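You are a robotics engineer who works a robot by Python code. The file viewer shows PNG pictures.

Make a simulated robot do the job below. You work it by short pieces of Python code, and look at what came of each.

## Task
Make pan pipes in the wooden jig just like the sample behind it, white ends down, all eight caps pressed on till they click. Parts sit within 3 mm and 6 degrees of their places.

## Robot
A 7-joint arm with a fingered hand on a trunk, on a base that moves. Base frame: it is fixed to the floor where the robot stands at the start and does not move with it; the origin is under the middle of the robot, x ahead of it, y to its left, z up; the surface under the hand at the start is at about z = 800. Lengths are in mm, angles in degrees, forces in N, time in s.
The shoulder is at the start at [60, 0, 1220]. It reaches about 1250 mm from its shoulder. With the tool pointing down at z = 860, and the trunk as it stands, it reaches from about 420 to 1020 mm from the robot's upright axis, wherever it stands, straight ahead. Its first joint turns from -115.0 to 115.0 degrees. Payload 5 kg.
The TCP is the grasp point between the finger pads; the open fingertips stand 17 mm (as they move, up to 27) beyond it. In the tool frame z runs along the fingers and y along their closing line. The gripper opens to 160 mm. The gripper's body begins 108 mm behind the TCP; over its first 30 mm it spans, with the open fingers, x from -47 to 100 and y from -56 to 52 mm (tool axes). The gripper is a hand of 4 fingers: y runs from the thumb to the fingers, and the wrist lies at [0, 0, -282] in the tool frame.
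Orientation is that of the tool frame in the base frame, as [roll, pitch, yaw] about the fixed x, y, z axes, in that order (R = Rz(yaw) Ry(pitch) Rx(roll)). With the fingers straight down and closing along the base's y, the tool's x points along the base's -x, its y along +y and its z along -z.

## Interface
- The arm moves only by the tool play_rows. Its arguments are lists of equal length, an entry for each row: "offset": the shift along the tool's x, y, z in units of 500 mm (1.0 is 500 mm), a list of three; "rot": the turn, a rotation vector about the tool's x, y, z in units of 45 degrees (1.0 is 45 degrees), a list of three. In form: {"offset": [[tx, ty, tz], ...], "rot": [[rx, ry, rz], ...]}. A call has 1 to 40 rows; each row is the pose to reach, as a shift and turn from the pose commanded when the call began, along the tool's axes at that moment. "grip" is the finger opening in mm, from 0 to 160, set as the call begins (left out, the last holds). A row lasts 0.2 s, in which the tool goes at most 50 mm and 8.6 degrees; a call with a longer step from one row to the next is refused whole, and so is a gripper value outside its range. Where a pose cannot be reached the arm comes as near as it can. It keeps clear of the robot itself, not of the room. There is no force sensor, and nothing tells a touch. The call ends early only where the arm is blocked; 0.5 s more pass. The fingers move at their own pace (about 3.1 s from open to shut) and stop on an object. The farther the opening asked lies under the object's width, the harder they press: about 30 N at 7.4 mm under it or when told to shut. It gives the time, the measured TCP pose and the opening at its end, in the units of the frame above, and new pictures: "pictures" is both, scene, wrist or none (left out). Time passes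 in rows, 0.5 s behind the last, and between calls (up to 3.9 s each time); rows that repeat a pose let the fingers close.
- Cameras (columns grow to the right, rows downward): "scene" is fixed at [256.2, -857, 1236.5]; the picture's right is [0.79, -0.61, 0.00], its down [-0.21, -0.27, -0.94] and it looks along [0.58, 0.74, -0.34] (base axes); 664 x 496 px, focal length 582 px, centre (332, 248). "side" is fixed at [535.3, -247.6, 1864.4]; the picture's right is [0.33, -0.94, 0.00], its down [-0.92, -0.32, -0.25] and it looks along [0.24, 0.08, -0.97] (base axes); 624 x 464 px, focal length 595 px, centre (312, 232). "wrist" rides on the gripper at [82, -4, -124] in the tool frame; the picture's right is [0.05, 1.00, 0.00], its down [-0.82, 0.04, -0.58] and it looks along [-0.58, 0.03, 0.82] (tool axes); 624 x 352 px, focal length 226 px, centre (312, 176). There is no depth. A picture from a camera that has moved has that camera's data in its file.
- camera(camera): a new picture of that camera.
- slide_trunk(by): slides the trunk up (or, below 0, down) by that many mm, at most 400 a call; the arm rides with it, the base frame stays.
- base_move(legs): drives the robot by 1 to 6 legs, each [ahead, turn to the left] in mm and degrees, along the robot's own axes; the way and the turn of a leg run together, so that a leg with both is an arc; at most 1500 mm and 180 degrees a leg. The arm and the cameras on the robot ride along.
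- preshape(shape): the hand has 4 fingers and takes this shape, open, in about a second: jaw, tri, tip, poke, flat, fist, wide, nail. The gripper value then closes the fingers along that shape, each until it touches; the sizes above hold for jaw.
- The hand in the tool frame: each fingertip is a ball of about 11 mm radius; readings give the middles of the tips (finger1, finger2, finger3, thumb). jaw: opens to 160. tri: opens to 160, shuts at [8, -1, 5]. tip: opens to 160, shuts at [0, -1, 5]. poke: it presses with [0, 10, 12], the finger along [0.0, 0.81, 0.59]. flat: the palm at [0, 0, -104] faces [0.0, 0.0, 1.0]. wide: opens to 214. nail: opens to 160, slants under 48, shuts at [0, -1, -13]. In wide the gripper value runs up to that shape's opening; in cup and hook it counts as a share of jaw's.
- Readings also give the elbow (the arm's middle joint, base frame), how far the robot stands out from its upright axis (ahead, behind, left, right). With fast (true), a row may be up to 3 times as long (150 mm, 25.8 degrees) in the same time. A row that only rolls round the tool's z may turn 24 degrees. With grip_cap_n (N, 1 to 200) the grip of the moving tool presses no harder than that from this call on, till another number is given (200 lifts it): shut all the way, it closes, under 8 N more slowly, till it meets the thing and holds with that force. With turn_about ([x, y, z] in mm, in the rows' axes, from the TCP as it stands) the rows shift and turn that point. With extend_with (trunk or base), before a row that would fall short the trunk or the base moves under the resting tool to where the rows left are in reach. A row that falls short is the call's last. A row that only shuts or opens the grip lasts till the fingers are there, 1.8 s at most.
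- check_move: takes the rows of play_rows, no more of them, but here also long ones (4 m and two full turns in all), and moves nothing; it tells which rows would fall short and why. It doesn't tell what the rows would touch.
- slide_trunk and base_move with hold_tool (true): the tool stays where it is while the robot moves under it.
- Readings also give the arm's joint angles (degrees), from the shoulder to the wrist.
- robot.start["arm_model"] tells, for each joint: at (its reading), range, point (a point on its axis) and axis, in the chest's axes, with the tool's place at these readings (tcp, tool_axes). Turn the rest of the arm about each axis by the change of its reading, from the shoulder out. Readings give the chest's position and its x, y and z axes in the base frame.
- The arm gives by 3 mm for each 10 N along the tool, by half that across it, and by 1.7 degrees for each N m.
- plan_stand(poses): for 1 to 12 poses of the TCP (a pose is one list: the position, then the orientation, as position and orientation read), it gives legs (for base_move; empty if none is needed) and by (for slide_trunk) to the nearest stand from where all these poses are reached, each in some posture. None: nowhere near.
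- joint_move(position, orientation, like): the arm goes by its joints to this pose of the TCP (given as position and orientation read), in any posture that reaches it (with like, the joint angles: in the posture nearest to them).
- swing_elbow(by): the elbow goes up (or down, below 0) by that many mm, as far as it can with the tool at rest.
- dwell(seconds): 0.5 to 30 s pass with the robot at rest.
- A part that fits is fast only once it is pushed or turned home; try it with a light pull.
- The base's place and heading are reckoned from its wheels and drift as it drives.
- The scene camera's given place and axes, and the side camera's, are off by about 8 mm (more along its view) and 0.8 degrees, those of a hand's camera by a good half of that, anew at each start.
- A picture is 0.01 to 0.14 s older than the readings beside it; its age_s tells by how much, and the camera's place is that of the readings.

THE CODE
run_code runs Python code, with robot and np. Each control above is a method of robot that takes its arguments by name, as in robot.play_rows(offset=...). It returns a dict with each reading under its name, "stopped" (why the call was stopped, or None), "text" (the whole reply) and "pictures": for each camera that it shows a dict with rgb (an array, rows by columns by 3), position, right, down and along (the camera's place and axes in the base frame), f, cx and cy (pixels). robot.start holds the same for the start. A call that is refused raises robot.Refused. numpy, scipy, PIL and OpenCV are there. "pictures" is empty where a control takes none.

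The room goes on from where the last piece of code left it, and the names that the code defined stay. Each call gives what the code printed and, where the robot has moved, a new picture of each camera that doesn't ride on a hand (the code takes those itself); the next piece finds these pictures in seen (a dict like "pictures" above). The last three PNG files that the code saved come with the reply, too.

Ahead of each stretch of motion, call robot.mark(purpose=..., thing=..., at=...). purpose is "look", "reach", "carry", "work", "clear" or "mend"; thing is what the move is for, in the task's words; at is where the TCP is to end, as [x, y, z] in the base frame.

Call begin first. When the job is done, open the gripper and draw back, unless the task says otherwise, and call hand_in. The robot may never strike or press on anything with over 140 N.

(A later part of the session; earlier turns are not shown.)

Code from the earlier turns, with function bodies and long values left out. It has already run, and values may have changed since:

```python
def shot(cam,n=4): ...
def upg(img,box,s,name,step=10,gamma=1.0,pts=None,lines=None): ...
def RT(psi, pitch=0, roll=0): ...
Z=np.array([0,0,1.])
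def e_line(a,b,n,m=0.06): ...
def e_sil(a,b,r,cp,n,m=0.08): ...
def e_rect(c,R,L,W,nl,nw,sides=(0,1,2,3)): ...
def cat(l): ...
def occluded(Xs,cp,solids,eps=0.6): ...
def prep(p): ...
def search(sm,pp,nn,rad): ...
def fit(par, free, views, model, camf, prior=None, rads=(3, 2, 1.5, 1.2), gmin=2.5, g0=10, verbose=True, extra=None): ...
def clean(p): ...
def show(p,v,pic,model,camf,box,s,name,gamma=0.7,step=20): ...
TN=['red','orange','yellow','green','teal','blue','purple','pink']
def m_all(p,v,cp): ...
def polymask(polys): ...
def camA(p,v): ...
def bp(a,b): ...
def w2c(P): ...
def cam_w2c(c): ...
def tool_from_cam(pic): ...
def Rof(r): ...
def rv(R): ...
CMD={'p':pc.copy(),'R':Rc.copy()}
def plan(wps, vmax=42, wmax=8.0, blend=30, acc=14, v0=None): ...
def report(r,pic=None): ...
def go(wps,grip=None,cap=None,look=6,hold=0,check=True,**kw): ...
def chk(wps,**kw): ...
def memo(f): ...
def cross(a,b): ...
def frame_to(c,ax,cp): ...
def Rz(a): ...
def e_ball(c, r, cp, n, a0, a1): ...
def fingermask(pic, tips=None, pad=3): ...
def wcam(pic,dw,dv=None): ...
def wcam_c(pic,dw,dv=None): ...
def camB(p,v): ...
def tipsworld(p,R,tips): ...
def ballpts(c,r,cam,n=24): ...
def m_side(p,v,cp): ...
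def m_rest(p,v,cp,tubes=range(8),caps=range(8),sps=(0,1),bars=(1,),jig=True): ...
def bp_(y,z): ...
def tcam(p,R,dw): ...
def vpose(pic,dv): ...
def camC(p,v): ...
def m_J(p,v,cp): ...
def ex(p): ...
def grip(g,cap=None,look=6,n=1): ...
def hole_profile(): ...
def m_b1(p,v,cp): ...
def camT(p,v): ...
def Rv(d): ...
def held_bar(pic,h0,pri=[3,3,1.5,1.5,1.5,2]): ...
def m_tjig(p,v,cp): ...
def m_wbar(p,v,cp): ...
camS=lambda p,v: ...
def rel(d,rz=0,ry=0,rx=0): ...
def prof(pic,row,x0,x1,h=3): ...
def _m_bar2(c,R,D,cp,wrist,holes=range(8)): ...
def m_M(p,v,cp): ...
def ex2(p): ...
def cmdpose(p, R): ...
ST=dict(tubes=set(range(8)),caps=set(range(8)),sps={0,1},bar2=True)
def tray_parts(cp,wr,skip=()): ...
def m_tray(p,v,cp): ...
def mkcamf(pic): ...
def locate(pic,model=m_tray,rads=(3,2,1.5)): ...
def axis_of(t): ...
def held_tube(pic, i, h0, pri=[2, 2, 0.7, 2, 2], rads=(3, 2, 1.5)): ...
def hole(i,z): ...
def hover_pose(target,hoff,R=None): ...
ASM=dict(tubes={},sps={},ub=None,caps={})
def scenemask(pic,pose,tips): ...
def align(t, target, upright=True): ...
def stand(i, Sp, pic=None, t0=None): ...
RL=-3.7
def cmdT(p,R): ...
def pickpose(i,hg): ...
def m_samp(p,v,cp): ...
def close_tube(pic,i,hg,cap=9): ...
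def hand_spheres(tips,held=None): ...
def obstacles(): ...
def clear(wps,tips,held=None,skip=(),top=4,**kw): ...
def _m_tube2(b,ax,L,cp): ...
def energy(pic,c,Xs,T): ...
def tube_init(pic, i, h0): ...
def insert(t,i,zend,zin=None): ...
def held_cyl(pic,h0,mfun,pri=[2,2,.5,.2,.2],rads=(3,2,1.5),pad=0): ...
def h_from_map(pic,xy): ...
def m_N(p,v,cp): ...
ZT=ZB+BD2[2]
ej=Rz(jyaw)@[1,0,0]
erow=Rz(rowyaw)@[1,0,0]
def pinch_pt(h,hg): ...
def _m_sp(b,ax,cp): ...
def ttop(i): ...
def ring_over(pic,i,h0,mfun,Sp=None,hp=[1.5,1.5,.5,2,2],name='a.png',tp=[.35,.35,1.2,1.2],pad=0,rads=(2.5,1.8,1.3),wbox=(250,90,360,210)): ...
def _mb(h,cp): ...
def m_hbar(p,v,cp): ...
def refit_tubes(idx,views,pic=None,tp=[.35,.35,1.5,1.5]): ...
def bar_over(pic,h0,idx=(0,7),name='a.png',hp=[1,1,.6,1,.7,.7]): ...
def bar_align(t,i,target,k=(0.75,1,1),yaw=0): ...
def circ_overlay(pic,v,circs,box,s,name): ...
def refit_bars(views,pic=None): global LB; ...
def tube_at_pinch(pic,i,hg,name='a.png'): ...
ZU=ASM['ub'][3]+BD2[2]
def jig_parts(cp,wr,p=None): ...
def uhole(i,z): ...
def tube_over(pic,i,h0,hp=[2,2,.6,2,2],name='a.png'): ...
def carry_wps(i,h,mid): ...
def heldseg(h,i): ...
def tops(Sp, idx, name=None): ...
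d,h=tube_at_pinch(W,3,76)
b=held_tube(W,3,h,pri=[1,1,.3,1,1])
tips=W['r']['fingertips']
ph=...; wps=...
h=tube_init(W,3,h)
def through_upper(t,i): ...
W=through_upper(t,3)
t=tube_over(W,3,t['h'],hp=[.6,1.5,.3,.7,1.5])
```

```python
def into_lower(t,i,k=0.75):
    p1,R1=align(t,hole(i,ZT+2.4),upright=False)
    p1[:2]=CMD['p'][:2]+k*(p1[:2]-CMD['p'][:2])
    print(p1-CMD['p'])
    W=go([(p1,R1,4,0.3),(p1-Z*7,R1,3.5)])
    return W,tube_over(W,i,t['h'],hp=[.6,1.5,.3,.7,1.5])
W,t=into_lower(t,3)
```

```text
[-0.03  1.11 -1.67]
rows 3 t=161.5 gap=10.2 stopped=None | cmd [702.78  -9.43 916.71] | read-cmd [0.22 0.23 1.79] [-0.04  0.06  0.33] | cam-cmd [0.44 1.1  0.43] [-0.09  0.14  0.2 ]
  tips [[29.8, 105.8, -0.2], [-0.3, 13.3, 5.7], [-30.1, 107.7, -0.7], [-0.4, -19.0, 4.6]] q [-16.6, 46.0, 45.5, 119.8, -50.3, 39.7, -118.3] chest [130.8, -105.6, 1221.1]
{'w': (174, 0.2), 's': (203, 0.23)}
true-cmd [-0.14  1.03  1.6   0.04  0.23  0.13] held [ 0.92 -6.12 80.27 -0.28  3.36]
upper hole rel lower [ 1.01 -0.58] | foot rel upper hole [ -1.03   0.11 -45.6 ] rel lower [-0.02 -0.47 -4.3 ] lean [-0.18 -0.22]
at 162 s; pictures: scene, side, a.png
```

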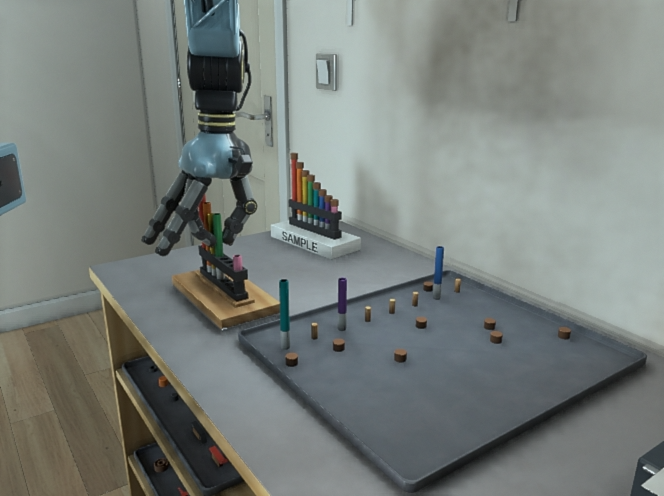

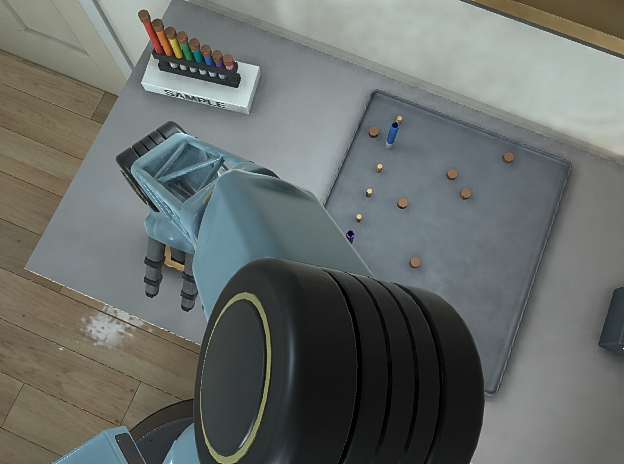

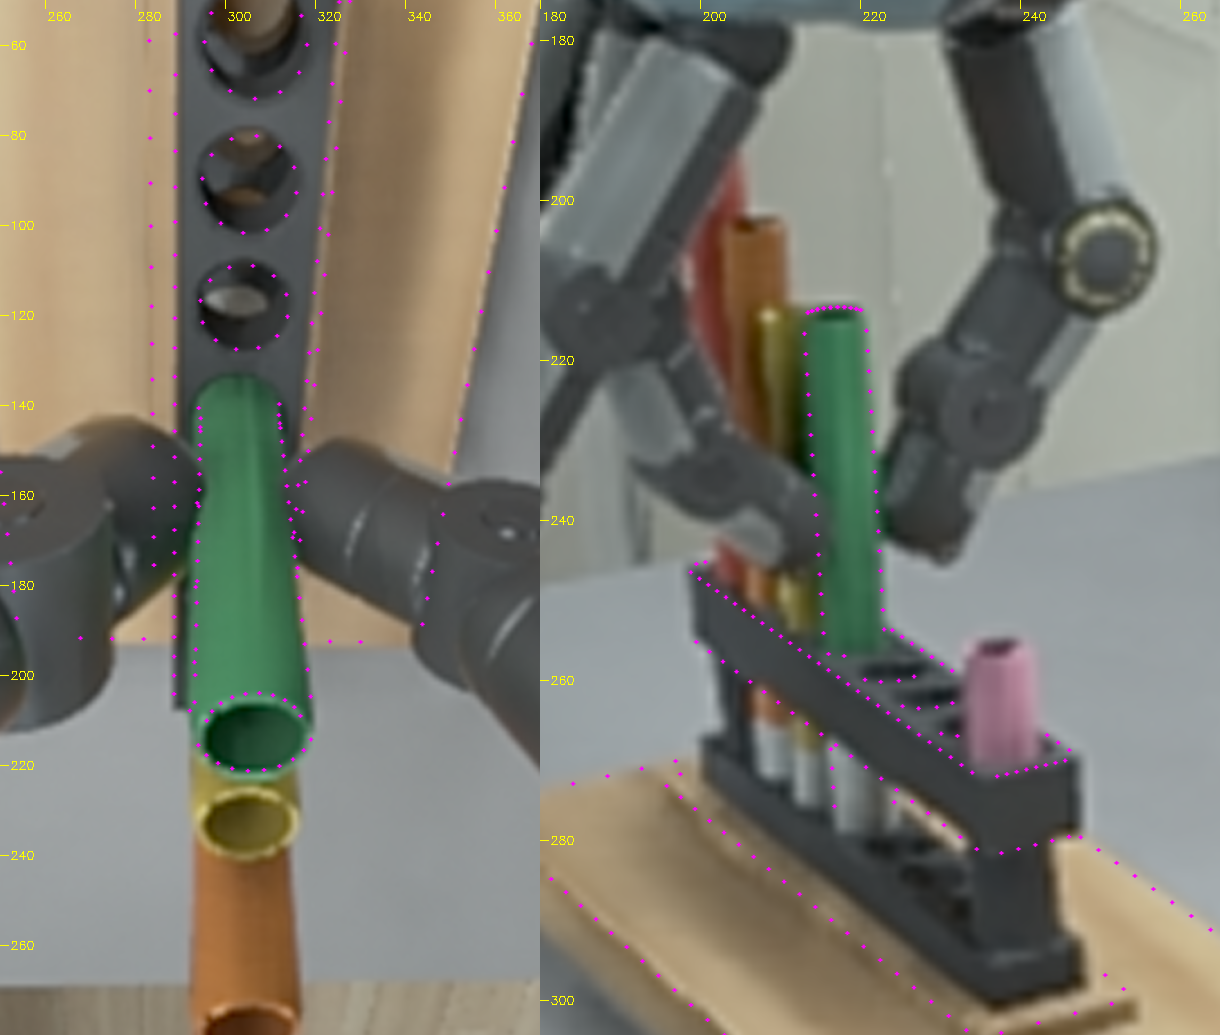

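```python
def seat_release(t,i):
    dz=t['b'][2]-(ZT-15.5)
    go([(CMD['p']-Z*dz,CMD['R'],6)],look=0)
    robot.mark(purpose='clear',thing=TN[i]+' tube',at=CMD['p'].tolist())
    W=grip(38,cap=200)
    ASM['tubes'][i]=np.r_[hole(i,0)[:2],0,0]
    tops(shot('scene',8)[0],sorted(ASM['tubes']))
    return W
W=seat_release(t,3)
tips=W['r']['fingertips']
pp_,Rp=pickpose(4,76);print(pp_,CMD['p'])
wps=[(CMD['p']-ej*50+Z*62,CMD['R'],30,30),([700,-150,985],RT(35,roll=RL),None,50),(pp_+Z*62,Rp,None,30),(pp_,Rp,14)]
clear(wps,tips,top=6)
chk(wps)
```

```text
rows 3 t=162.4 gap=10.2 stopped=None | cmd [702.78  -9.43 905.51] | read-cmd [-1.78  0.13  1.29] [-0.04  0.06  0.13]
  tips [[29.8, 105.8, -0.2], [-0.3, 13.3, 5.7], [-30.1, 107.7, -0.7], [-0.4, -19.0, 4.6]] q [-17.4, 46.9, 44.4, 119.7, -51.3, 38.8, -117.5] chest [130.6, -105.6, 1221.1]
t=164.1 gap=39.5 stopped=None | cmd [702.78  -9.43 905.51] | read-cmd [-1.58  0.33  1.39] [0.06 0.05 0.13] | cam-cmd [0.33 1.   0.73] [-0.09  0.14  0.28]
  tips [[30.0, 119.5, -10.0], [-0.4, 29.1, 6.7], [-30.5, 124.3, -13.3], [-0.2, -32.0, 4.2]] q [-17.4, 46.8, 44.4, 119.7, -51.4, 38.8, -117.5] chest [130.6, -105.6, 1221.1]
top (across, up) rel expected {'red': [-1.9, -0.2], 'orange': [-0.1, -0.6], 'yellow': [0.3, -0.4], 'green': [-0.2, 0.1], 'pink': [-0.5, -0.2]}
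[ 686.52 -232.53  887.43] [702.78  -9.43 905.51]
rows 20 [('jig green', (10.1, 'thumb', 0.25)), ('tray teal', (10.9, 'thumb', 17.75)), ('jig yellow', (15.2, 'thumb', 0.0)), ('ub', (15.8, 'thumb', 0.0)), ('jig pink', (19.1, 'f1', 20.0)), ('jig orange', (27.9, 'thumb', 0.0))]
20 every row is in reach
fingertips at the last pose, as now bent (base frame): [[665.0, -111.0, 906.0], [688.0, -201.0, 885.0], [726.0, -111.0, 911.0], [683.0, -263.0, 883.0]]
at 164 s; pictures: scene, side
```

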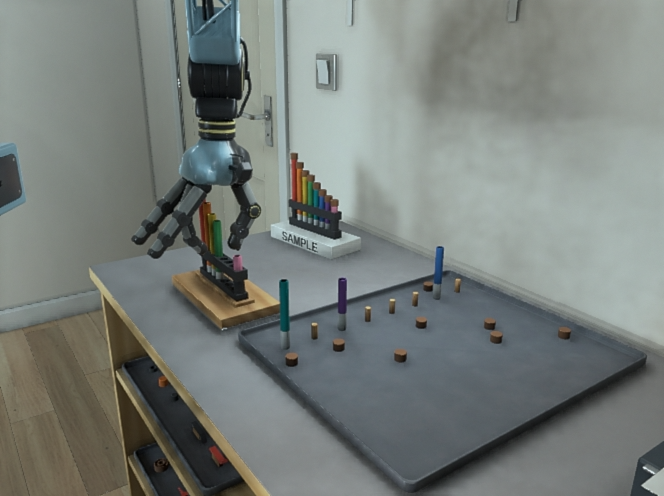

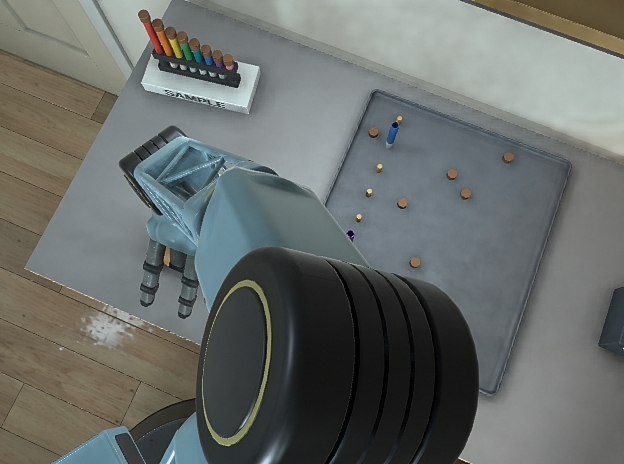

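```python
robot.mark(purpose='reach',thing='teal tube',at=pp_.tolist())
W=go(wps)
d,h=tube_at_pinch(W,4,76);print(d,h)
```

```text
rows 20 t=168.5 gap=39.5 stopped=None | cmd [ 686.52 -232.53  887.43] | read-cmd [-0.72  1.53  2.57] [0.09 0.14 0.12] | cam-cmd [ 0.29  1.4  -0.11] [0.06 0.12 0.15]
  tips [[29.9, 124.8, -15.1], [-0.4, 29.1, 6.7], [-29.6, 124.9, -15.1], [-0.2, -32.0, 4.2]] q [-8.0, 39.3, 23.2, 125.1, -30.9, 21.3, -69.4] chest [130.8, -105.6, 1221.1]
{'w': (167, 0.24)}
true-cmd [0.02 1.13 0.31 0.1  0.09 0.17] [0.13 0.07 0.21 0.07 0.04 0.02]
{'w': (90, 0.19)}
held tube [ 0.84 -6.04 80.74  0.41  3.73] [0.15 0.11 0.26 0.11 0.08]
map [ 0.99 -0.42  0.08] direct [ 1.38 -0.5  -0.1 ]
[ 1.19 -0.5   0.  ] [ 0.84 -6.04 80.74  0.41  3.73]
at 169 s; pictures: scene, side, a.png
```

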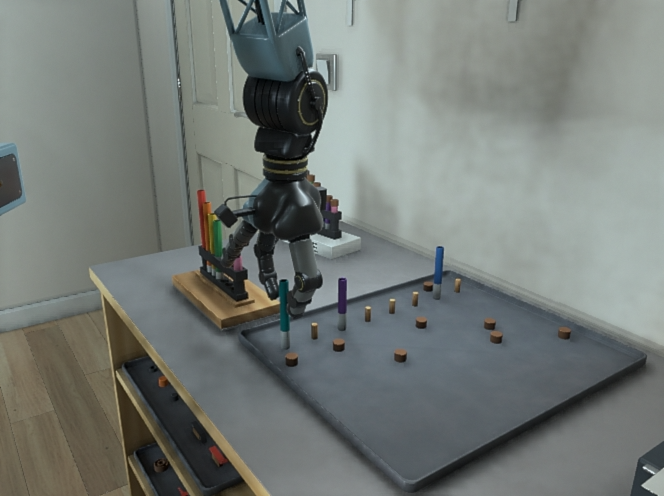

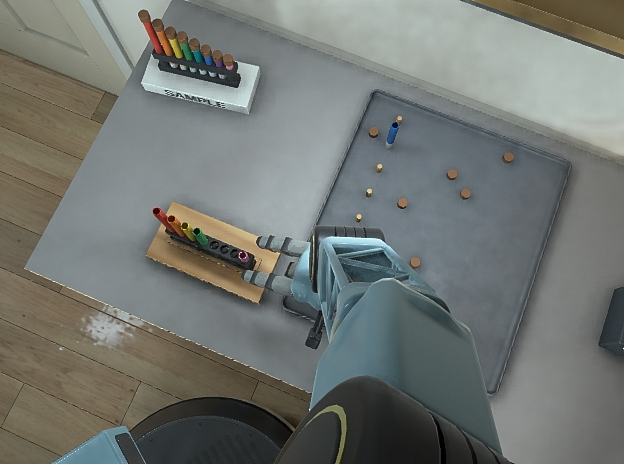

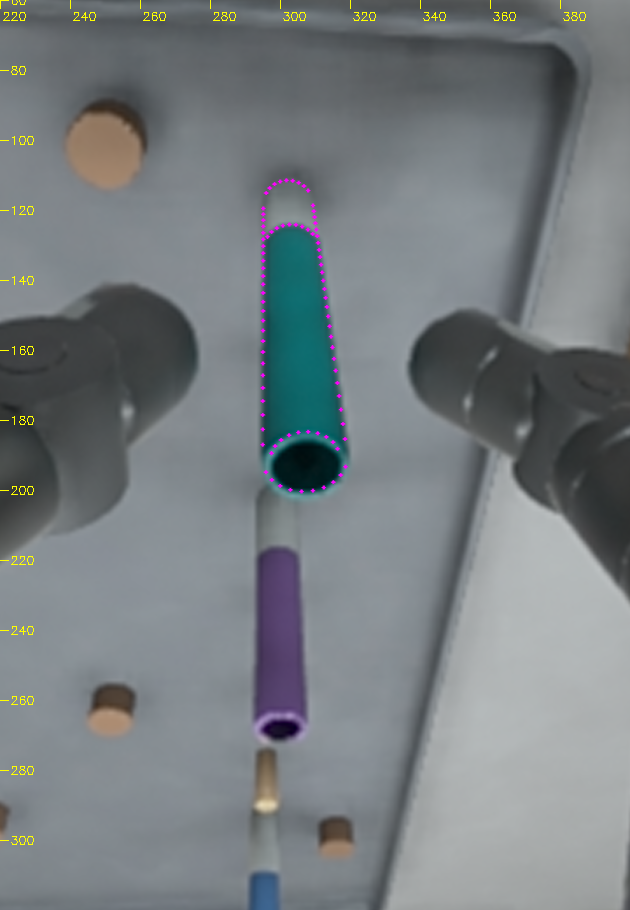

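```python
W=go([rel(d)],grip=0,cap=9,hold=4); h[:3]-=d; b=held_tube(W,4,h,pri=[1,1,.3,1,1]);h=b['h']; ST['tubes'].discard(4)
show(b,'w',W,b['_mod'],camT,(220,60,400,320),3.5,'a.png')
tips=W['r']['fingertips']
hn=h.copy();hn[1]=-6.0;hn[3:]=[0,3.6]
wps,ph=carry_wps(4,hn,[(CMD['p']+Z*52,CMD['R'],24,12),([692,-195,992],RT(40,roll=RL),None,40)])
clear(wps,tips,held=heldseg(h,4),skip=('peg teal',),top=6);chk(wps)
```

```text
rows 5 t=170.0 gap=12.8 stopped=None | cmd [ 685.3  -232.93  887.4 ] | read-cmd [-0.1   1.33  1.  ] [0.08 0.04 0.12] | cam-cmd [ 0.85  0.64 -0.52] [0.02 0.01 0.17]
  tips [[29.9, 124.8, -15.1], [0.1, 15.5, 5.5], [-29.6, 124.9, -15.1], [-0.3, -19.2, 3.9]] q [-8.1, 39.2, 23.0, 125.3, -30.9, 21.1, -69.3] chest [130.5, -105.6, 1221.1]
{'w': (79, 0.17)}
held tube [-0.33 -5.55 80.61  0.49  3.98] [0.14 0.1  0.27 0.11 0.09]
rows 20 [('ub', (1.7, 'held', 20.0)), ('jig green', (4.6, 'held', 20.0)), ('jig pink', (7.5, 'held', 15.5)), ('jig yellow', (23.2, 'thumb', 20.0)), ('cap0', (31.2, 'held', 0.0)), ('jig orange', (39.0, 'thumb', 20.0))]
20 every row is in reach
fingertips at the last pose, as now bent (base frame): [[576.0, -47.0, 992.0], [685.0, -26.0, 964.0], [581.0, 13.0, 992.0], [720.0, -29.0, 964.0]]
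at 170 s; pictures: scene, side, a.png
```

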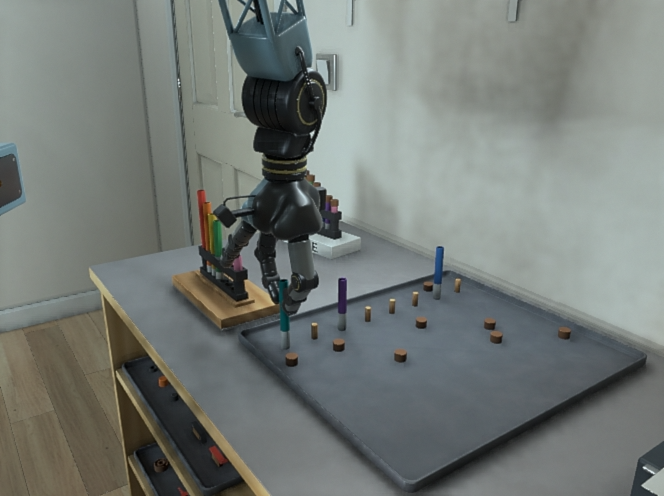

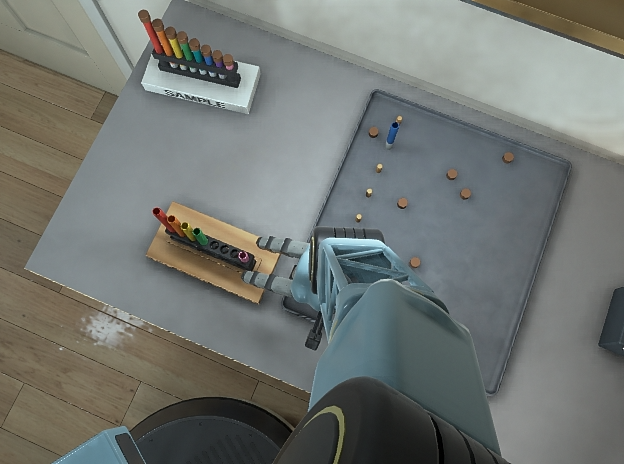

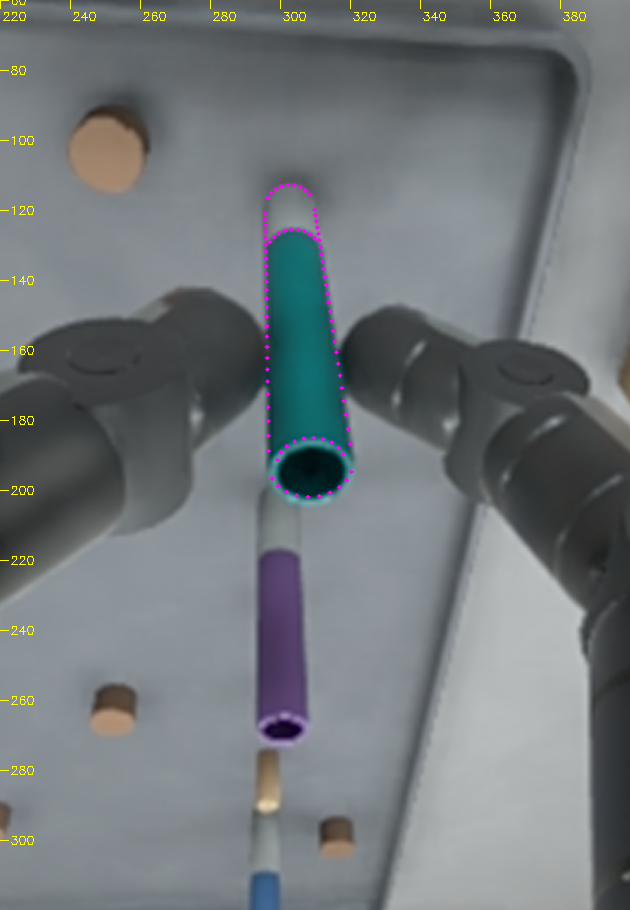

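```python
pic,r=shot('wrist',4)
print(r['text'][:600])
upg(pic['avg'],(220,60,400,320),3.5,'a.png');
```

```text
taken
at 170 s; pictures: a.png
```

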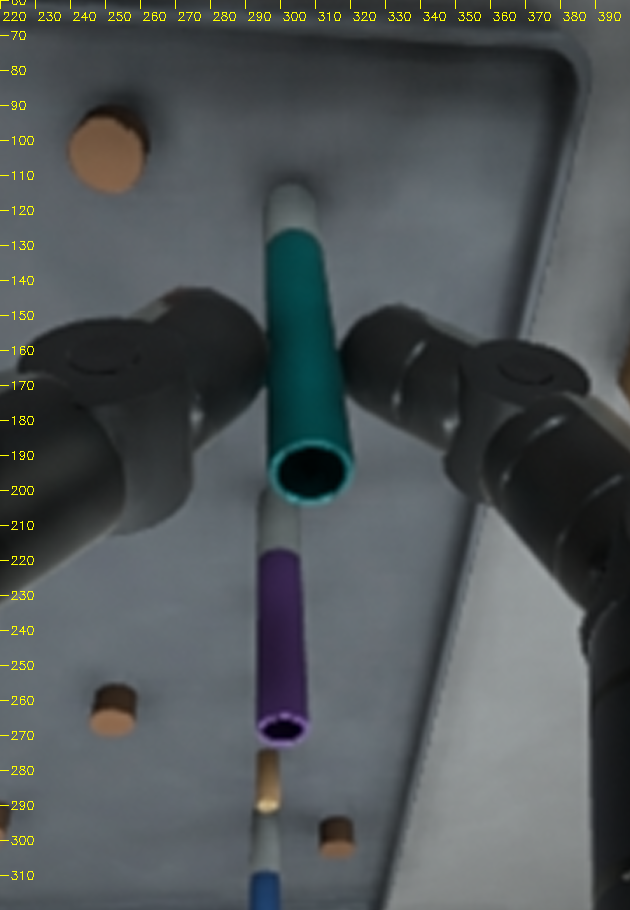

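```python
r=grip(0,look=0)
if r['opening' if 'opening' in r else [k for k in r if 'grip' in k or 'open' in k][0]]<13.2:
    robot.mark(purpose='carry',thing='teal tube',at=ph.tolist())
    W=go(wps); h=tube_init(W,4,h); print(h); t=tube_over(W,4,h)
```

```text
t=170.7 gap=10.6 stopped=None | cmd [ 685.3  -232.93  887.4 ] | read-cmd [-0.1   1.33  1.  ] [0.08 0.04 0.12]
  tips [[29.4, 115.9, -8.0], [-0.5, 14.4, 6.4], [-29.8, 116.2, -8.0], [0.0, -16.7, 4.2]] q [-8.1, 39.2, 23.0, 125.3, -30.9, 21.1, -69.3] chest [130.5, -105.6, 1221.1]
Traceback (most recent call last):
  File "code94", line 2, in <module>
    if r['opening' if 'opening' in r else [k for k in r if 'grip' in k or 'open' in k][0]]<13.2:
                                          ~~~~~~~~~~~~~~~~~~~~~~~~~~~~~~~~~~~~~~~~~~~~^^^
IndexError: list index out of range
at 171 s; pictures: scene, side
```

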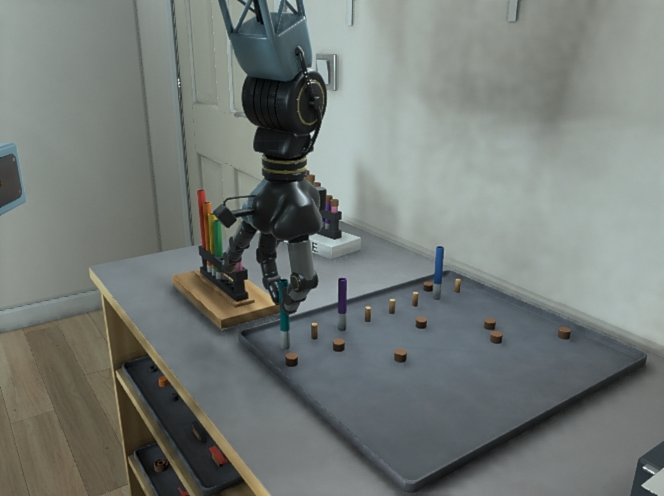

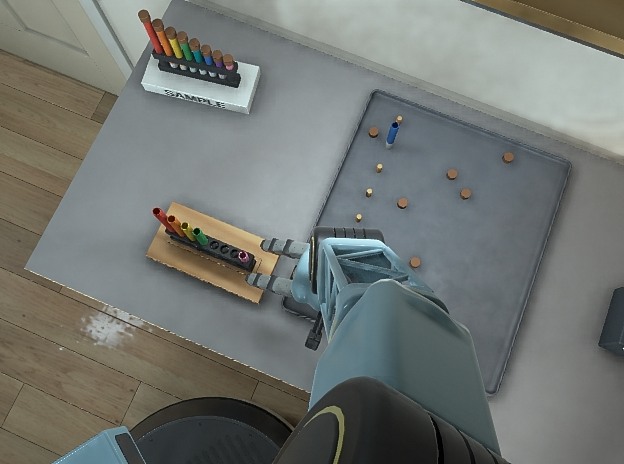

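```python
print(list(r.keys()))
robot.mark(purpose='carry',thing='teal tube',at=ph.tolist())
W=go(wps); h=tube_init(W,4,h); print(h); t=tube_over(W,4,h)
```

```text
['stopped', 'text', 'time_s', 'position', 'orientation', 'finger_gap', 'shape', 'fingertips', 'joint angles', 'elbow', "joints allow a turn about the tool's z of", 'trunk travel left (down, up)', 'robot x, y, heading', 'stands out', 'chest position', 'chest axes', 'pictures']
rows 20 t=175.1 gap=10.6 stopped=None | cmd [702.62 -28.2  967.48] | read-cmd [ 1.18 -0.7   2.02] [ 0.1   0.24 -0.37] | cam-cmd [ 1.78  0.54 -0.06] [-0.04  0.28 -0.31]
  tips [[30.2, 94.1, 3.3], [-0.5, 14.4, 6.4], [-30.2, 94.8, 3.6], [0.0, -16.7, 4.2]] q [-10.9, 42.2, 50.8, 119.9, -45.8, 44.5, -122.8] chest [131.0, -105.5, 1221.2]
[ 0.32 -5.46 80.61 -1.    3.75]
{'w': (234, 0.25), 's': (225, 0.24)}
true-cmd [ 0.67  0.51  0.82  0.03  0.23 -0.3 ] held [ 0.29 -5.03 80.59 -0.8   3.72]
upper hole rel lower [ 0.67 -0.38] | foot rel upper hole [-1.01 -0.94  4.16] rel lower [-0.34 -1.33 45.46] lean [ 0.87 -0.07]
at 175 s; pictures: scene, side, a.png
```

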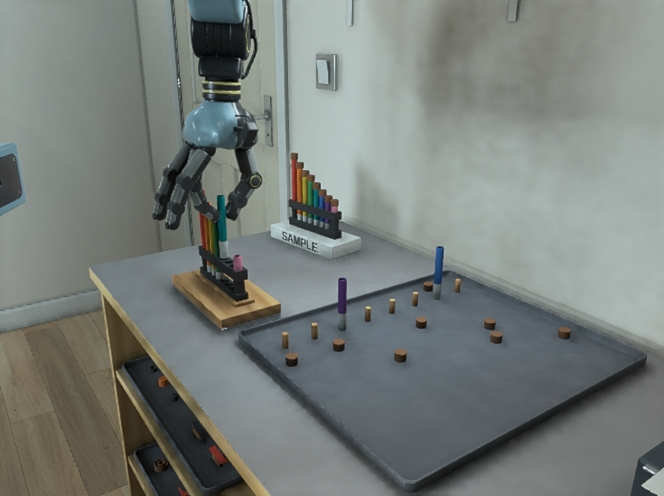

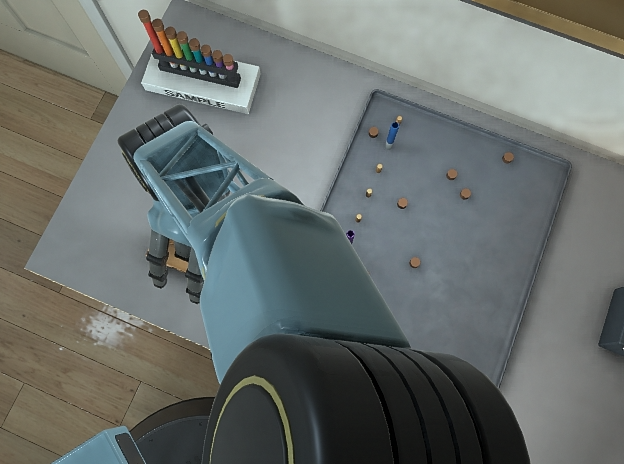

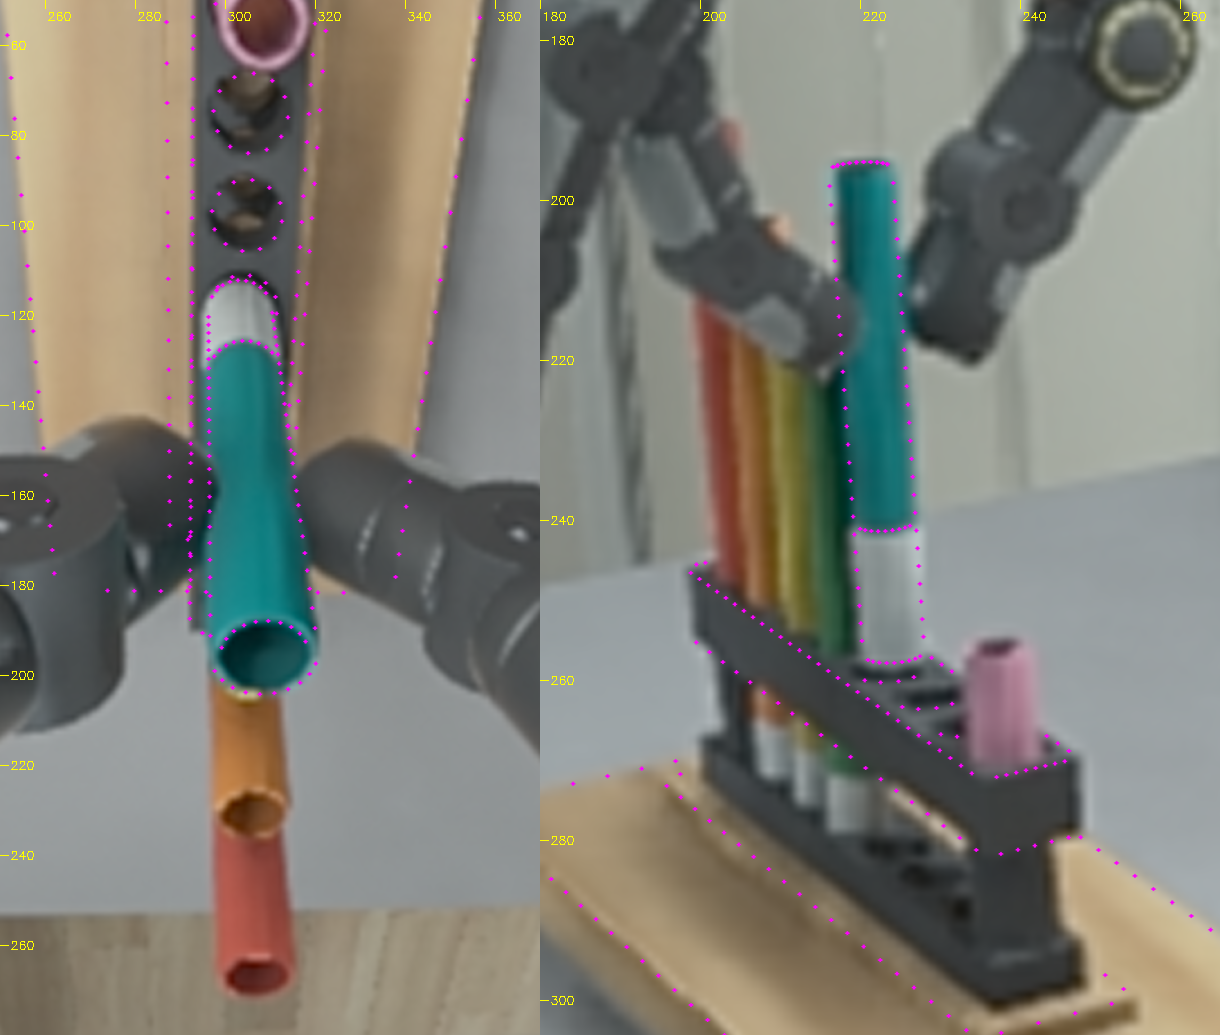

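```python
def through_upper(t,i,settle=(-0.3,1.1)):
    p1,R1=align(t,uhole(i,ZU+1.8));p2=p1+(hole(i,ZT+3)-uhole(i,ZU+1.8))
    dr=np.r_[np.array(settle)-t['v'][:2],0]   # the arm settles to this offset as it goes down
    p1=p1-0.4*dr;p2=p2-0.8*dr+0.5*np.r_[(uhole(i,0)-hole(i,0))[:2],0]
    return go([(p1,R1,6,0.3),(p1-Z*6,R1,4,0),(p2,R1,12)])
W=through_upper(t,4)
t=tube_over(W,4,t['h'],hp=[.6,1.5,.3,.7,1.5])
```

```text
rows 6 t=176.6 gap=10.6 stopped=None | cmd [702.12 -29.12 925.02] | read-cmd [-0.22  1.02  1.38] [ 0.02  0.22 -0.16] | cam-cmd [ 2.62  0.6  -0.04] [ 0.11  0.27 -0.03]
  tips [[30.2, 94.1, 3.3], [-0.5, 14.4, 6.4], [-30.2, 94.8, 3.6], [0.0, -16.7, 4.2]] q [-13.2, 45.7, 47.1, 120.2, -49.8, 40.5, -120.6] chest [130.6, -105.6, 1221.2]
{'w': (176, 0.26), 's': (209, 0.22)}
true-cmd [0.18 1.47 0.62 0.04 0.32 0.  ] held [ 1.   -4.46 80.58 -1.36  3.44]
upper hole rel lower [ 0.51 -0.54] | foot rel upper hole [ -0.37   0.79 -38.47] rel lower [0.13 0.25 2.83] lean [ 0.56 -0.36]
at 177 s; pictures: scene, side, a.png
```

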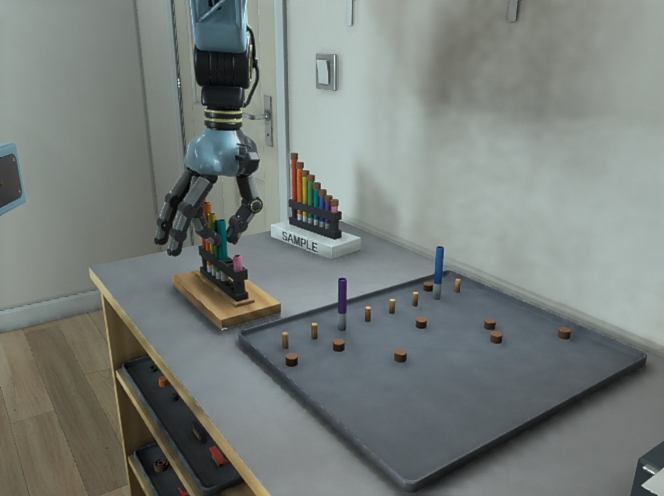

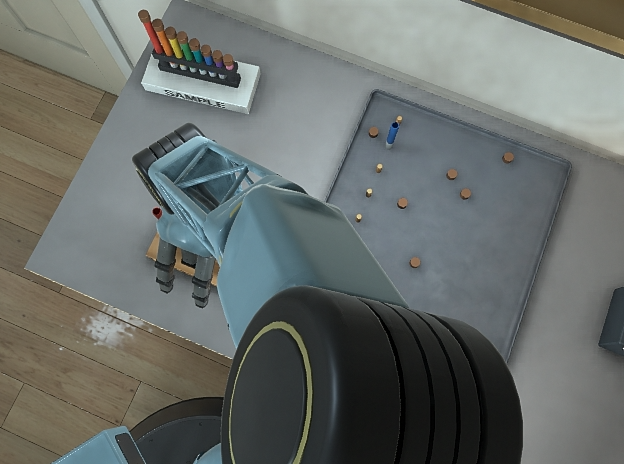

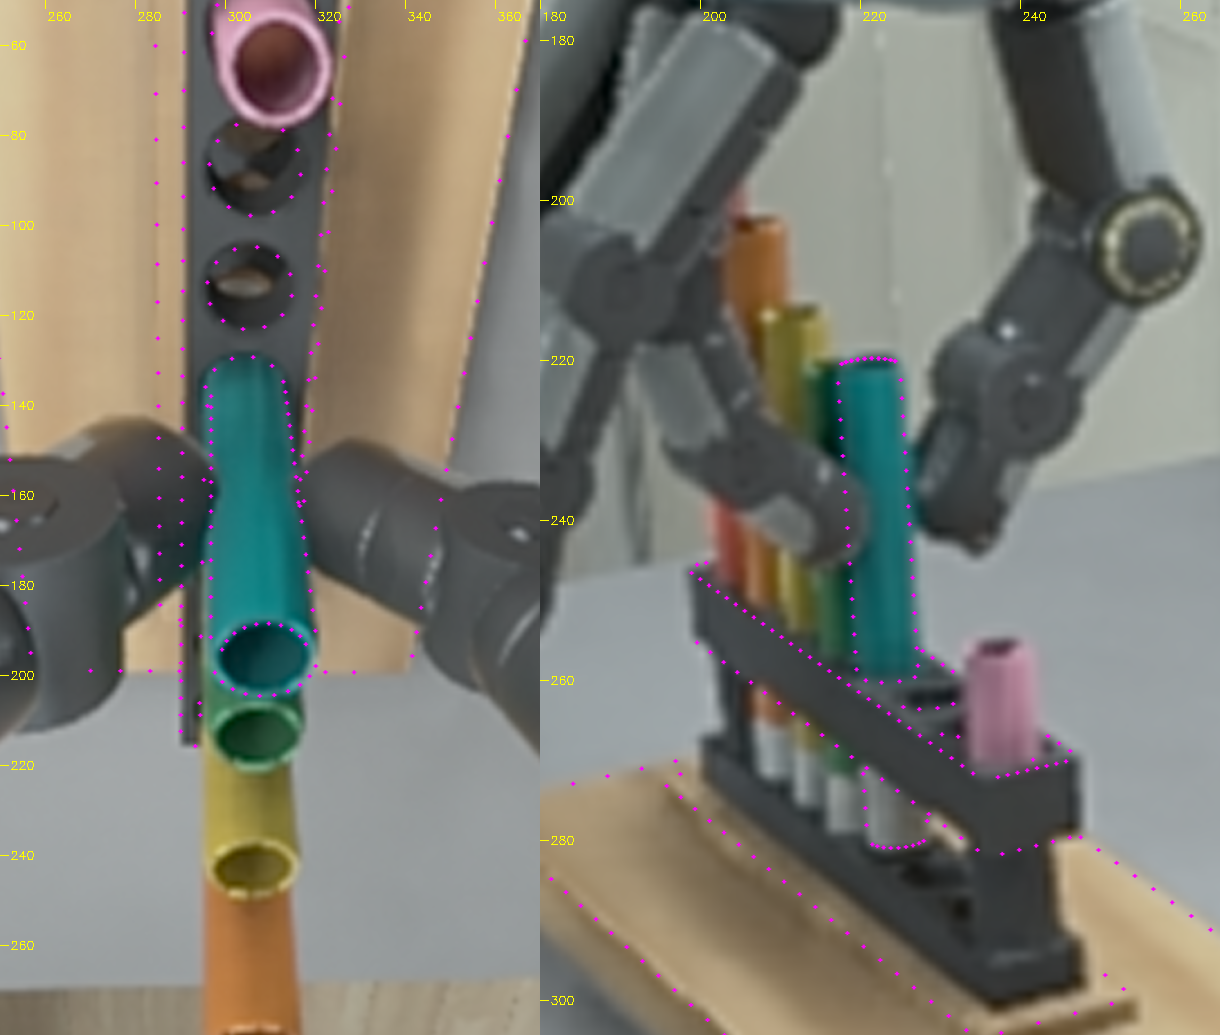

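```python
dz=t['b'][2]-(ZT-15.5)
W=go([(CMD['p']-Z*6,CMD['R'],3.5,0),(CMD['p']-Z*dz,CMD['R'],6)])
t=tube_over(W,4,t['h'],hp=[.6,1.5,1.5,.7,1.5])
if abs(t['h'][2]-80.6)<1.2 and t['b'][2]<ZT-14:
    robot.mark(purpose='clear',thing='teal tube',at=CMD['p'].tolist())
    W=grip(38,cap=200);ASM['tubes'][4]=np.r_[hole(4,0)[:2],0,0];tops(shot('scene',8)[0],sorted(ASM['tubes']))
    tips=W['r']['fingertips']
    pp_,Rp=pickpose(5,76);print(pp_,CMD['p'])
    wps=[(CMD['p']-ej*45+Z*55,CMD['R'],30,30),([775,-150,975],RT(35,roll=RL),None,50),(pp_-erow*135+Z*62,Rp,None,40),(pp_-erow*25+Z*12,Rp,30,15),(pp_,Rp,14)]
    clear(wps,tips,top=6);chk(wps)
```

```text
rows 4 t=177.6 gap=10.6 stopped=None | cmd [702.12 -29.12 906.69] | read-cmd [-0.82  1.92  1.41] [0.13 0.31 0.04] | cam-cmd [0.05 1.18 1.67] [0.1  0.24 0.06]
  tips [[30.2, 94.1, 3.3], [-0.5, 14.4, 6.4], [-30.2, 94.8, 3.6], [0.0, -16.7, 4.2]] q [-14.4, 47.0, 45.3, 120.3, -51.5, 39.0, -119.3] chest [130.7, -105.5, 1221.1]
{'w': (165, 0.21), 's': (183, 0.23)}
true-cmd [-0.85  0.78  1.41  0.06  0.29  0.01] held [ 1.09 -4.55 80.47 -1.28  3.45]
upper hole rel lower [-0.13 -0.34] | foot rel upper hole [ -0.56   1.42 -55.91] rel lower [ -0.69   1.08 -14.61] lean [ 0.45 -0.33]
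t=179.2 gap=37.3 stopped=None | cmd [702.12 -29.12 906.69] | read-cmd [-0.82  1.92  1.91] [0.12 0.21 0.04] | cam-cmd [0.07 1.26 2.16] [0.1  0.18 0.07]
  tips [[30.1, 124.8, -14.0], [0.3, 28.6, 6.4], [-30.4, 122.9, -14.1], [0.1, -30.0, 3.2]] q [-14.4, 46.9, 45.3, 120.3, -51.5, 39.0, -119.3] chest [130.6, -105.6, 1221.1]
top (across, up) rel expected {'red': [-1.8, 3.7], 'orange': [0.2, 0.9], 'yellow': [0.3, -0.4], 'green': [-0.1, -0.1], 'teal': [0.1, 0.5], 'pink': [-0.5, -0.2]}
[ 996.64 -258.14  887.43] [702.12 -29.12 906.69]
rows 21 [('tray blue', (9.0, 'thumb', 21.0)), ('jig teal', (9.1, 'thumb', 0.0)), ('jig green', (14.9, 'thumb', 0.0)), ('ub', (16.7, 'thumb', 0.0)), ('jig yellow', (28.1, 'thumb', 0.0)), ('jig pink', (32.7, 'thumb', 2.0))]
21 every row is in reach
fingertips at the last pose, as now bent (base frame): [[976.0, -131.0, 911.0], [998.0, -228.0, 884.0], [1036.0, -138.0, 910.0], [993.0, -288.0, 882.0]]
at 179 s; pictures: scene, side, a.png
```

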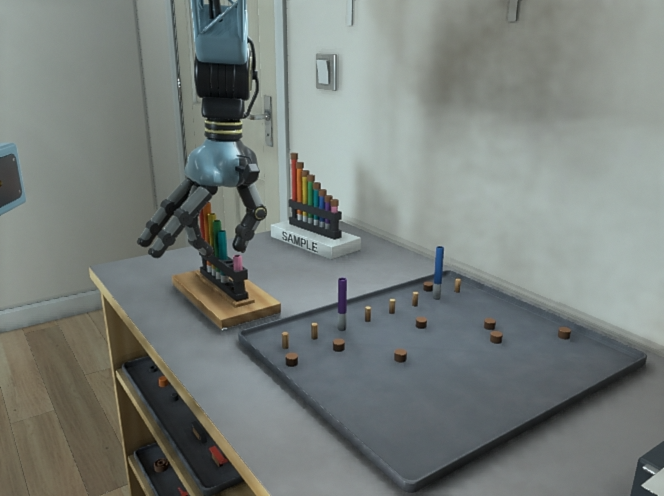

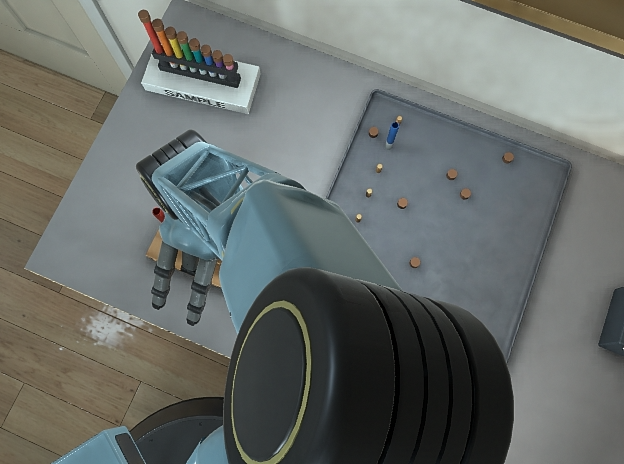

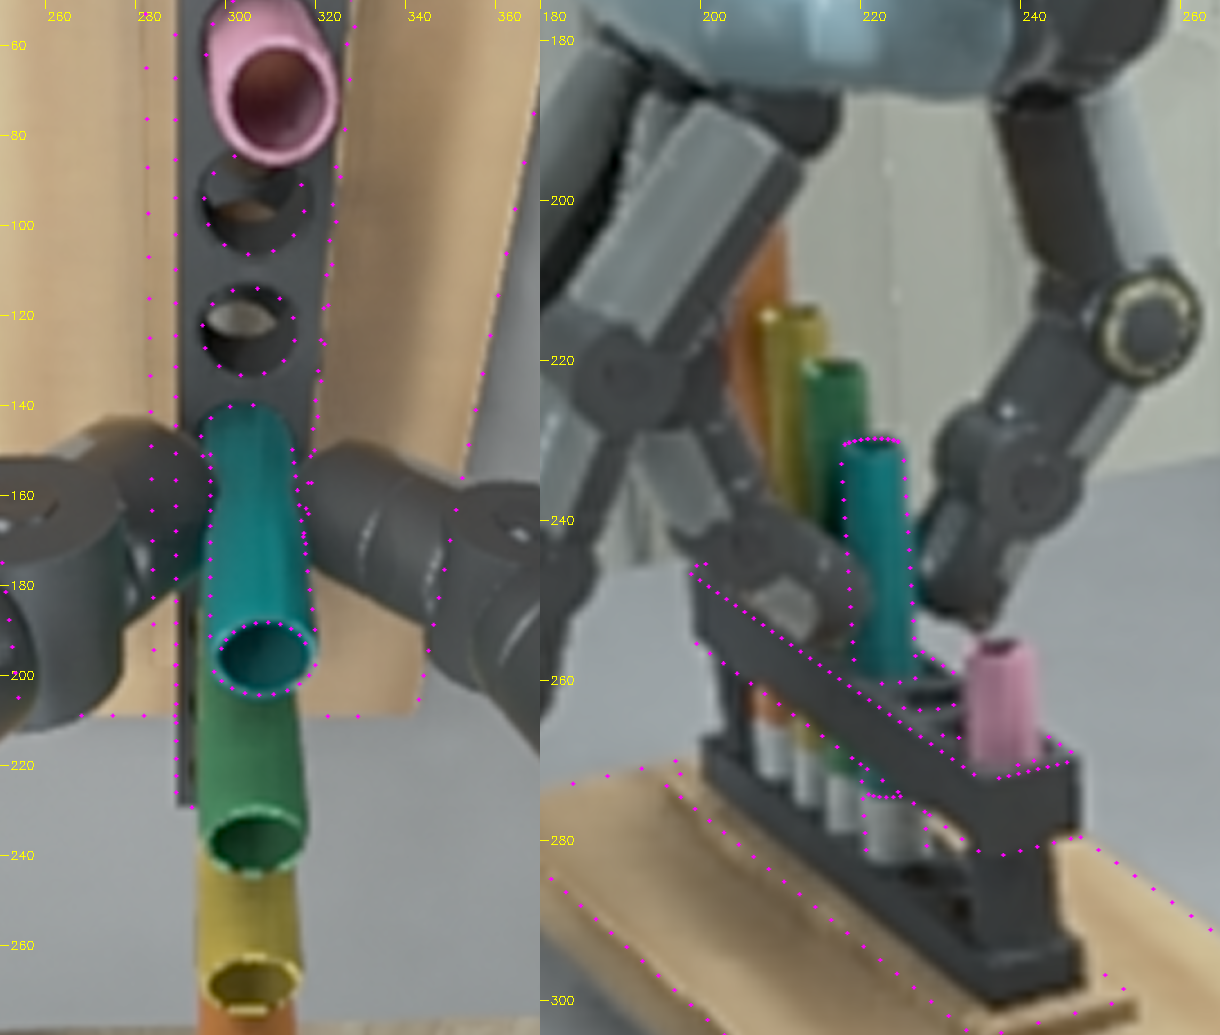

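```python
robot.mark(purpose='reach',thing='blue tube',at=pp_.tolist())
W=go(wps)
d,h=tube_at_pinch(W,5,76);print(d,h)
```

```text
rows 21 t=183.8 gap=37.2 stopped=None | cmd [ 996.64 -258.14  887.43] | read-cmd [0.66 0.04 2.67] [0.08 0.04 0.12] | cam-cmd [0.85 2.44 1.51] [ 0.15 -0.1   0.11]
  tips [[30.3, 123.6, -14.4], [0.3, 28.6, 6.4], [-30.1, 124.5, -16.1], [0.1, -30.0, 3.2]] q [-14.8, 62.5, 28.2, 71.7, -26.9, 52.4, -78.8] chest [130.8, -105.6, 1221.1]
{'w': (131, 0.23)}
true-cmd [-0.15  1.06  1.94  0.    0.21  0.06] [0.16 0.1  0.21 0.06 0.08 0.04]
{'w': (87, 0.4)}
held tube [ 0.7  -5.51 82.47  0.4   3.34] [0.17 0.14 0.27 0.13 0.1 ]
map [ 0.82 -0.43  1.71] direct [ 1.23 -0.48  1.6 ]
[ 1.02 -0.48  0.  ] [ 0.7  -5.51 82.47  0.4   3.34]
at 184 s; pictures: scene, side, a.png
```

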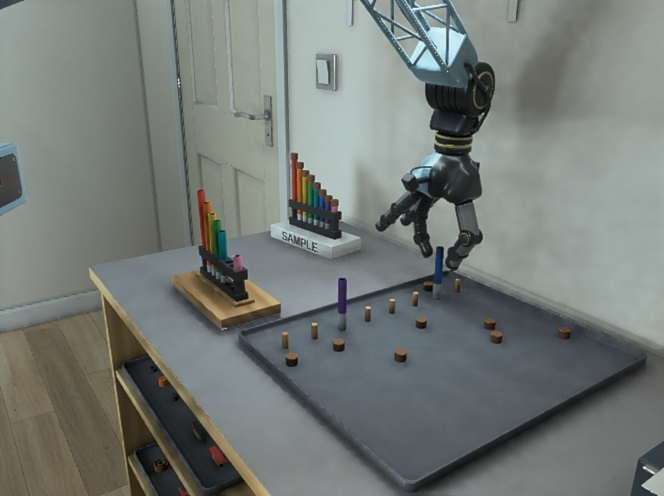

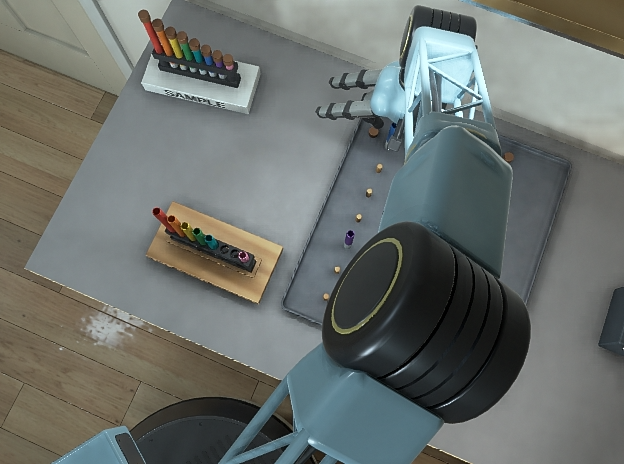

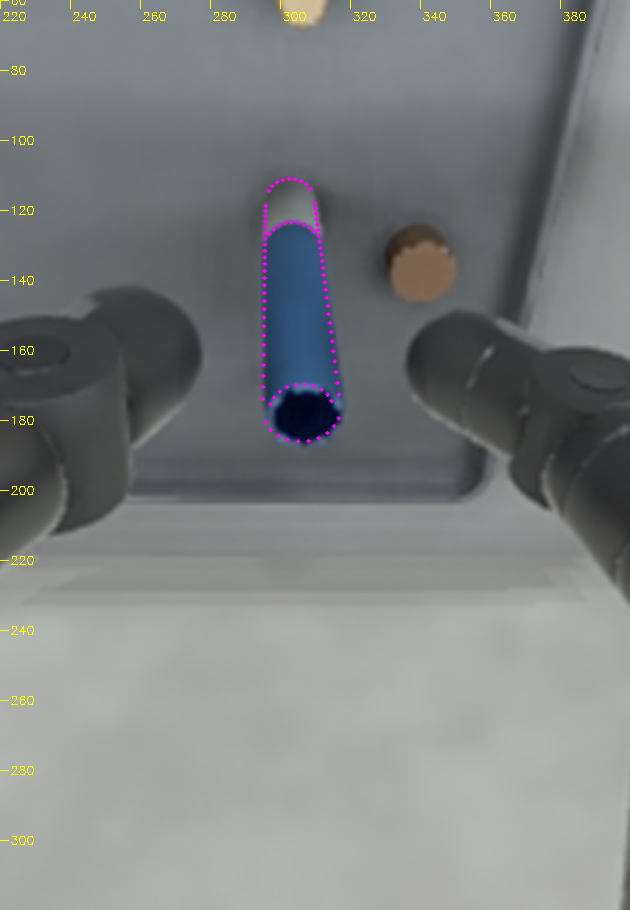

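```python
d[2]=1.5
W=go([rel(d)],grip=0,cap=9,hold=6); h[:3]-=d; b=held_tube(W,5,h,pri=[1,1,.3,1,1]);h=b['h']; ST['tubes'].discard(5)
show(b,'w',W,b['_mod'],camT,(220,60,400,320),3.5,'a.png')
tips=W['r']['fingertips']
hn=h.copy();hn[1]=-5.7;hn[3:]=[0,3.6]
wps,ph=carry_wps(5,hn,[(CMD['p']+Z*39,CMD['R'],20,5),(CMD['p']+Z*46+np.array([-85,55,0]),RT(8,roll=RL),None,30),([780,-150,998],RT(62,roll=RL),None,40)])
clear(wps,tips,held=heldseg(h,5),skip=('peg blue',),top=6);chk(wps)
```

```text
rows 7 t=185.7 gap=10.7 stopped=None | cmd [ 995.59 -258.45  885.9 ] | read-cmd [1.01 0.15 1.7 ] [ 0.17 -0.07  0.12] | cam-cmd [ 1.96 -0.98  1.04] [ 0.04 -0.04  0.11]
  tips [[29.3, 117.2, -7.7], [0.3, 12.8, 5.9], [-30.3, 117.1, -7.8], [0.0, -17.8, 2.7]] q [-14.8, 62.5, 28.2, 71.9, -27.0, 52.0, -78.8] chest [130.6, -105.6, 1221.1]
{'w': (70, 0.33)}
held tube [ 0.08 -4.55 80.88  0.22  2.42] [0.18 0.13 0.29 0.14 0.13]
rows 21 [('ub', (1.8, 'held', 21.0)), ('jig teal', (5.7, 'held', 19.0)), ('jig pink', (10.0, 'held', 16.25)), ('cap4', (22.5, 'held', 0.0)), ('jig green', (24.7, 'held', 21.0)), ('peg red', (24.9, 'held', 4.0))]
21 every row is in reach
fingertips at the last pose, as now bent (base frame): [[583.0, -67.0, 985.0], [687.0, -46.0, 964.0], [587.0, -7.0, 985.0], [718.0, -48.0, 965.0]]
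at 186 s; pictures: scene, side, a.png
```

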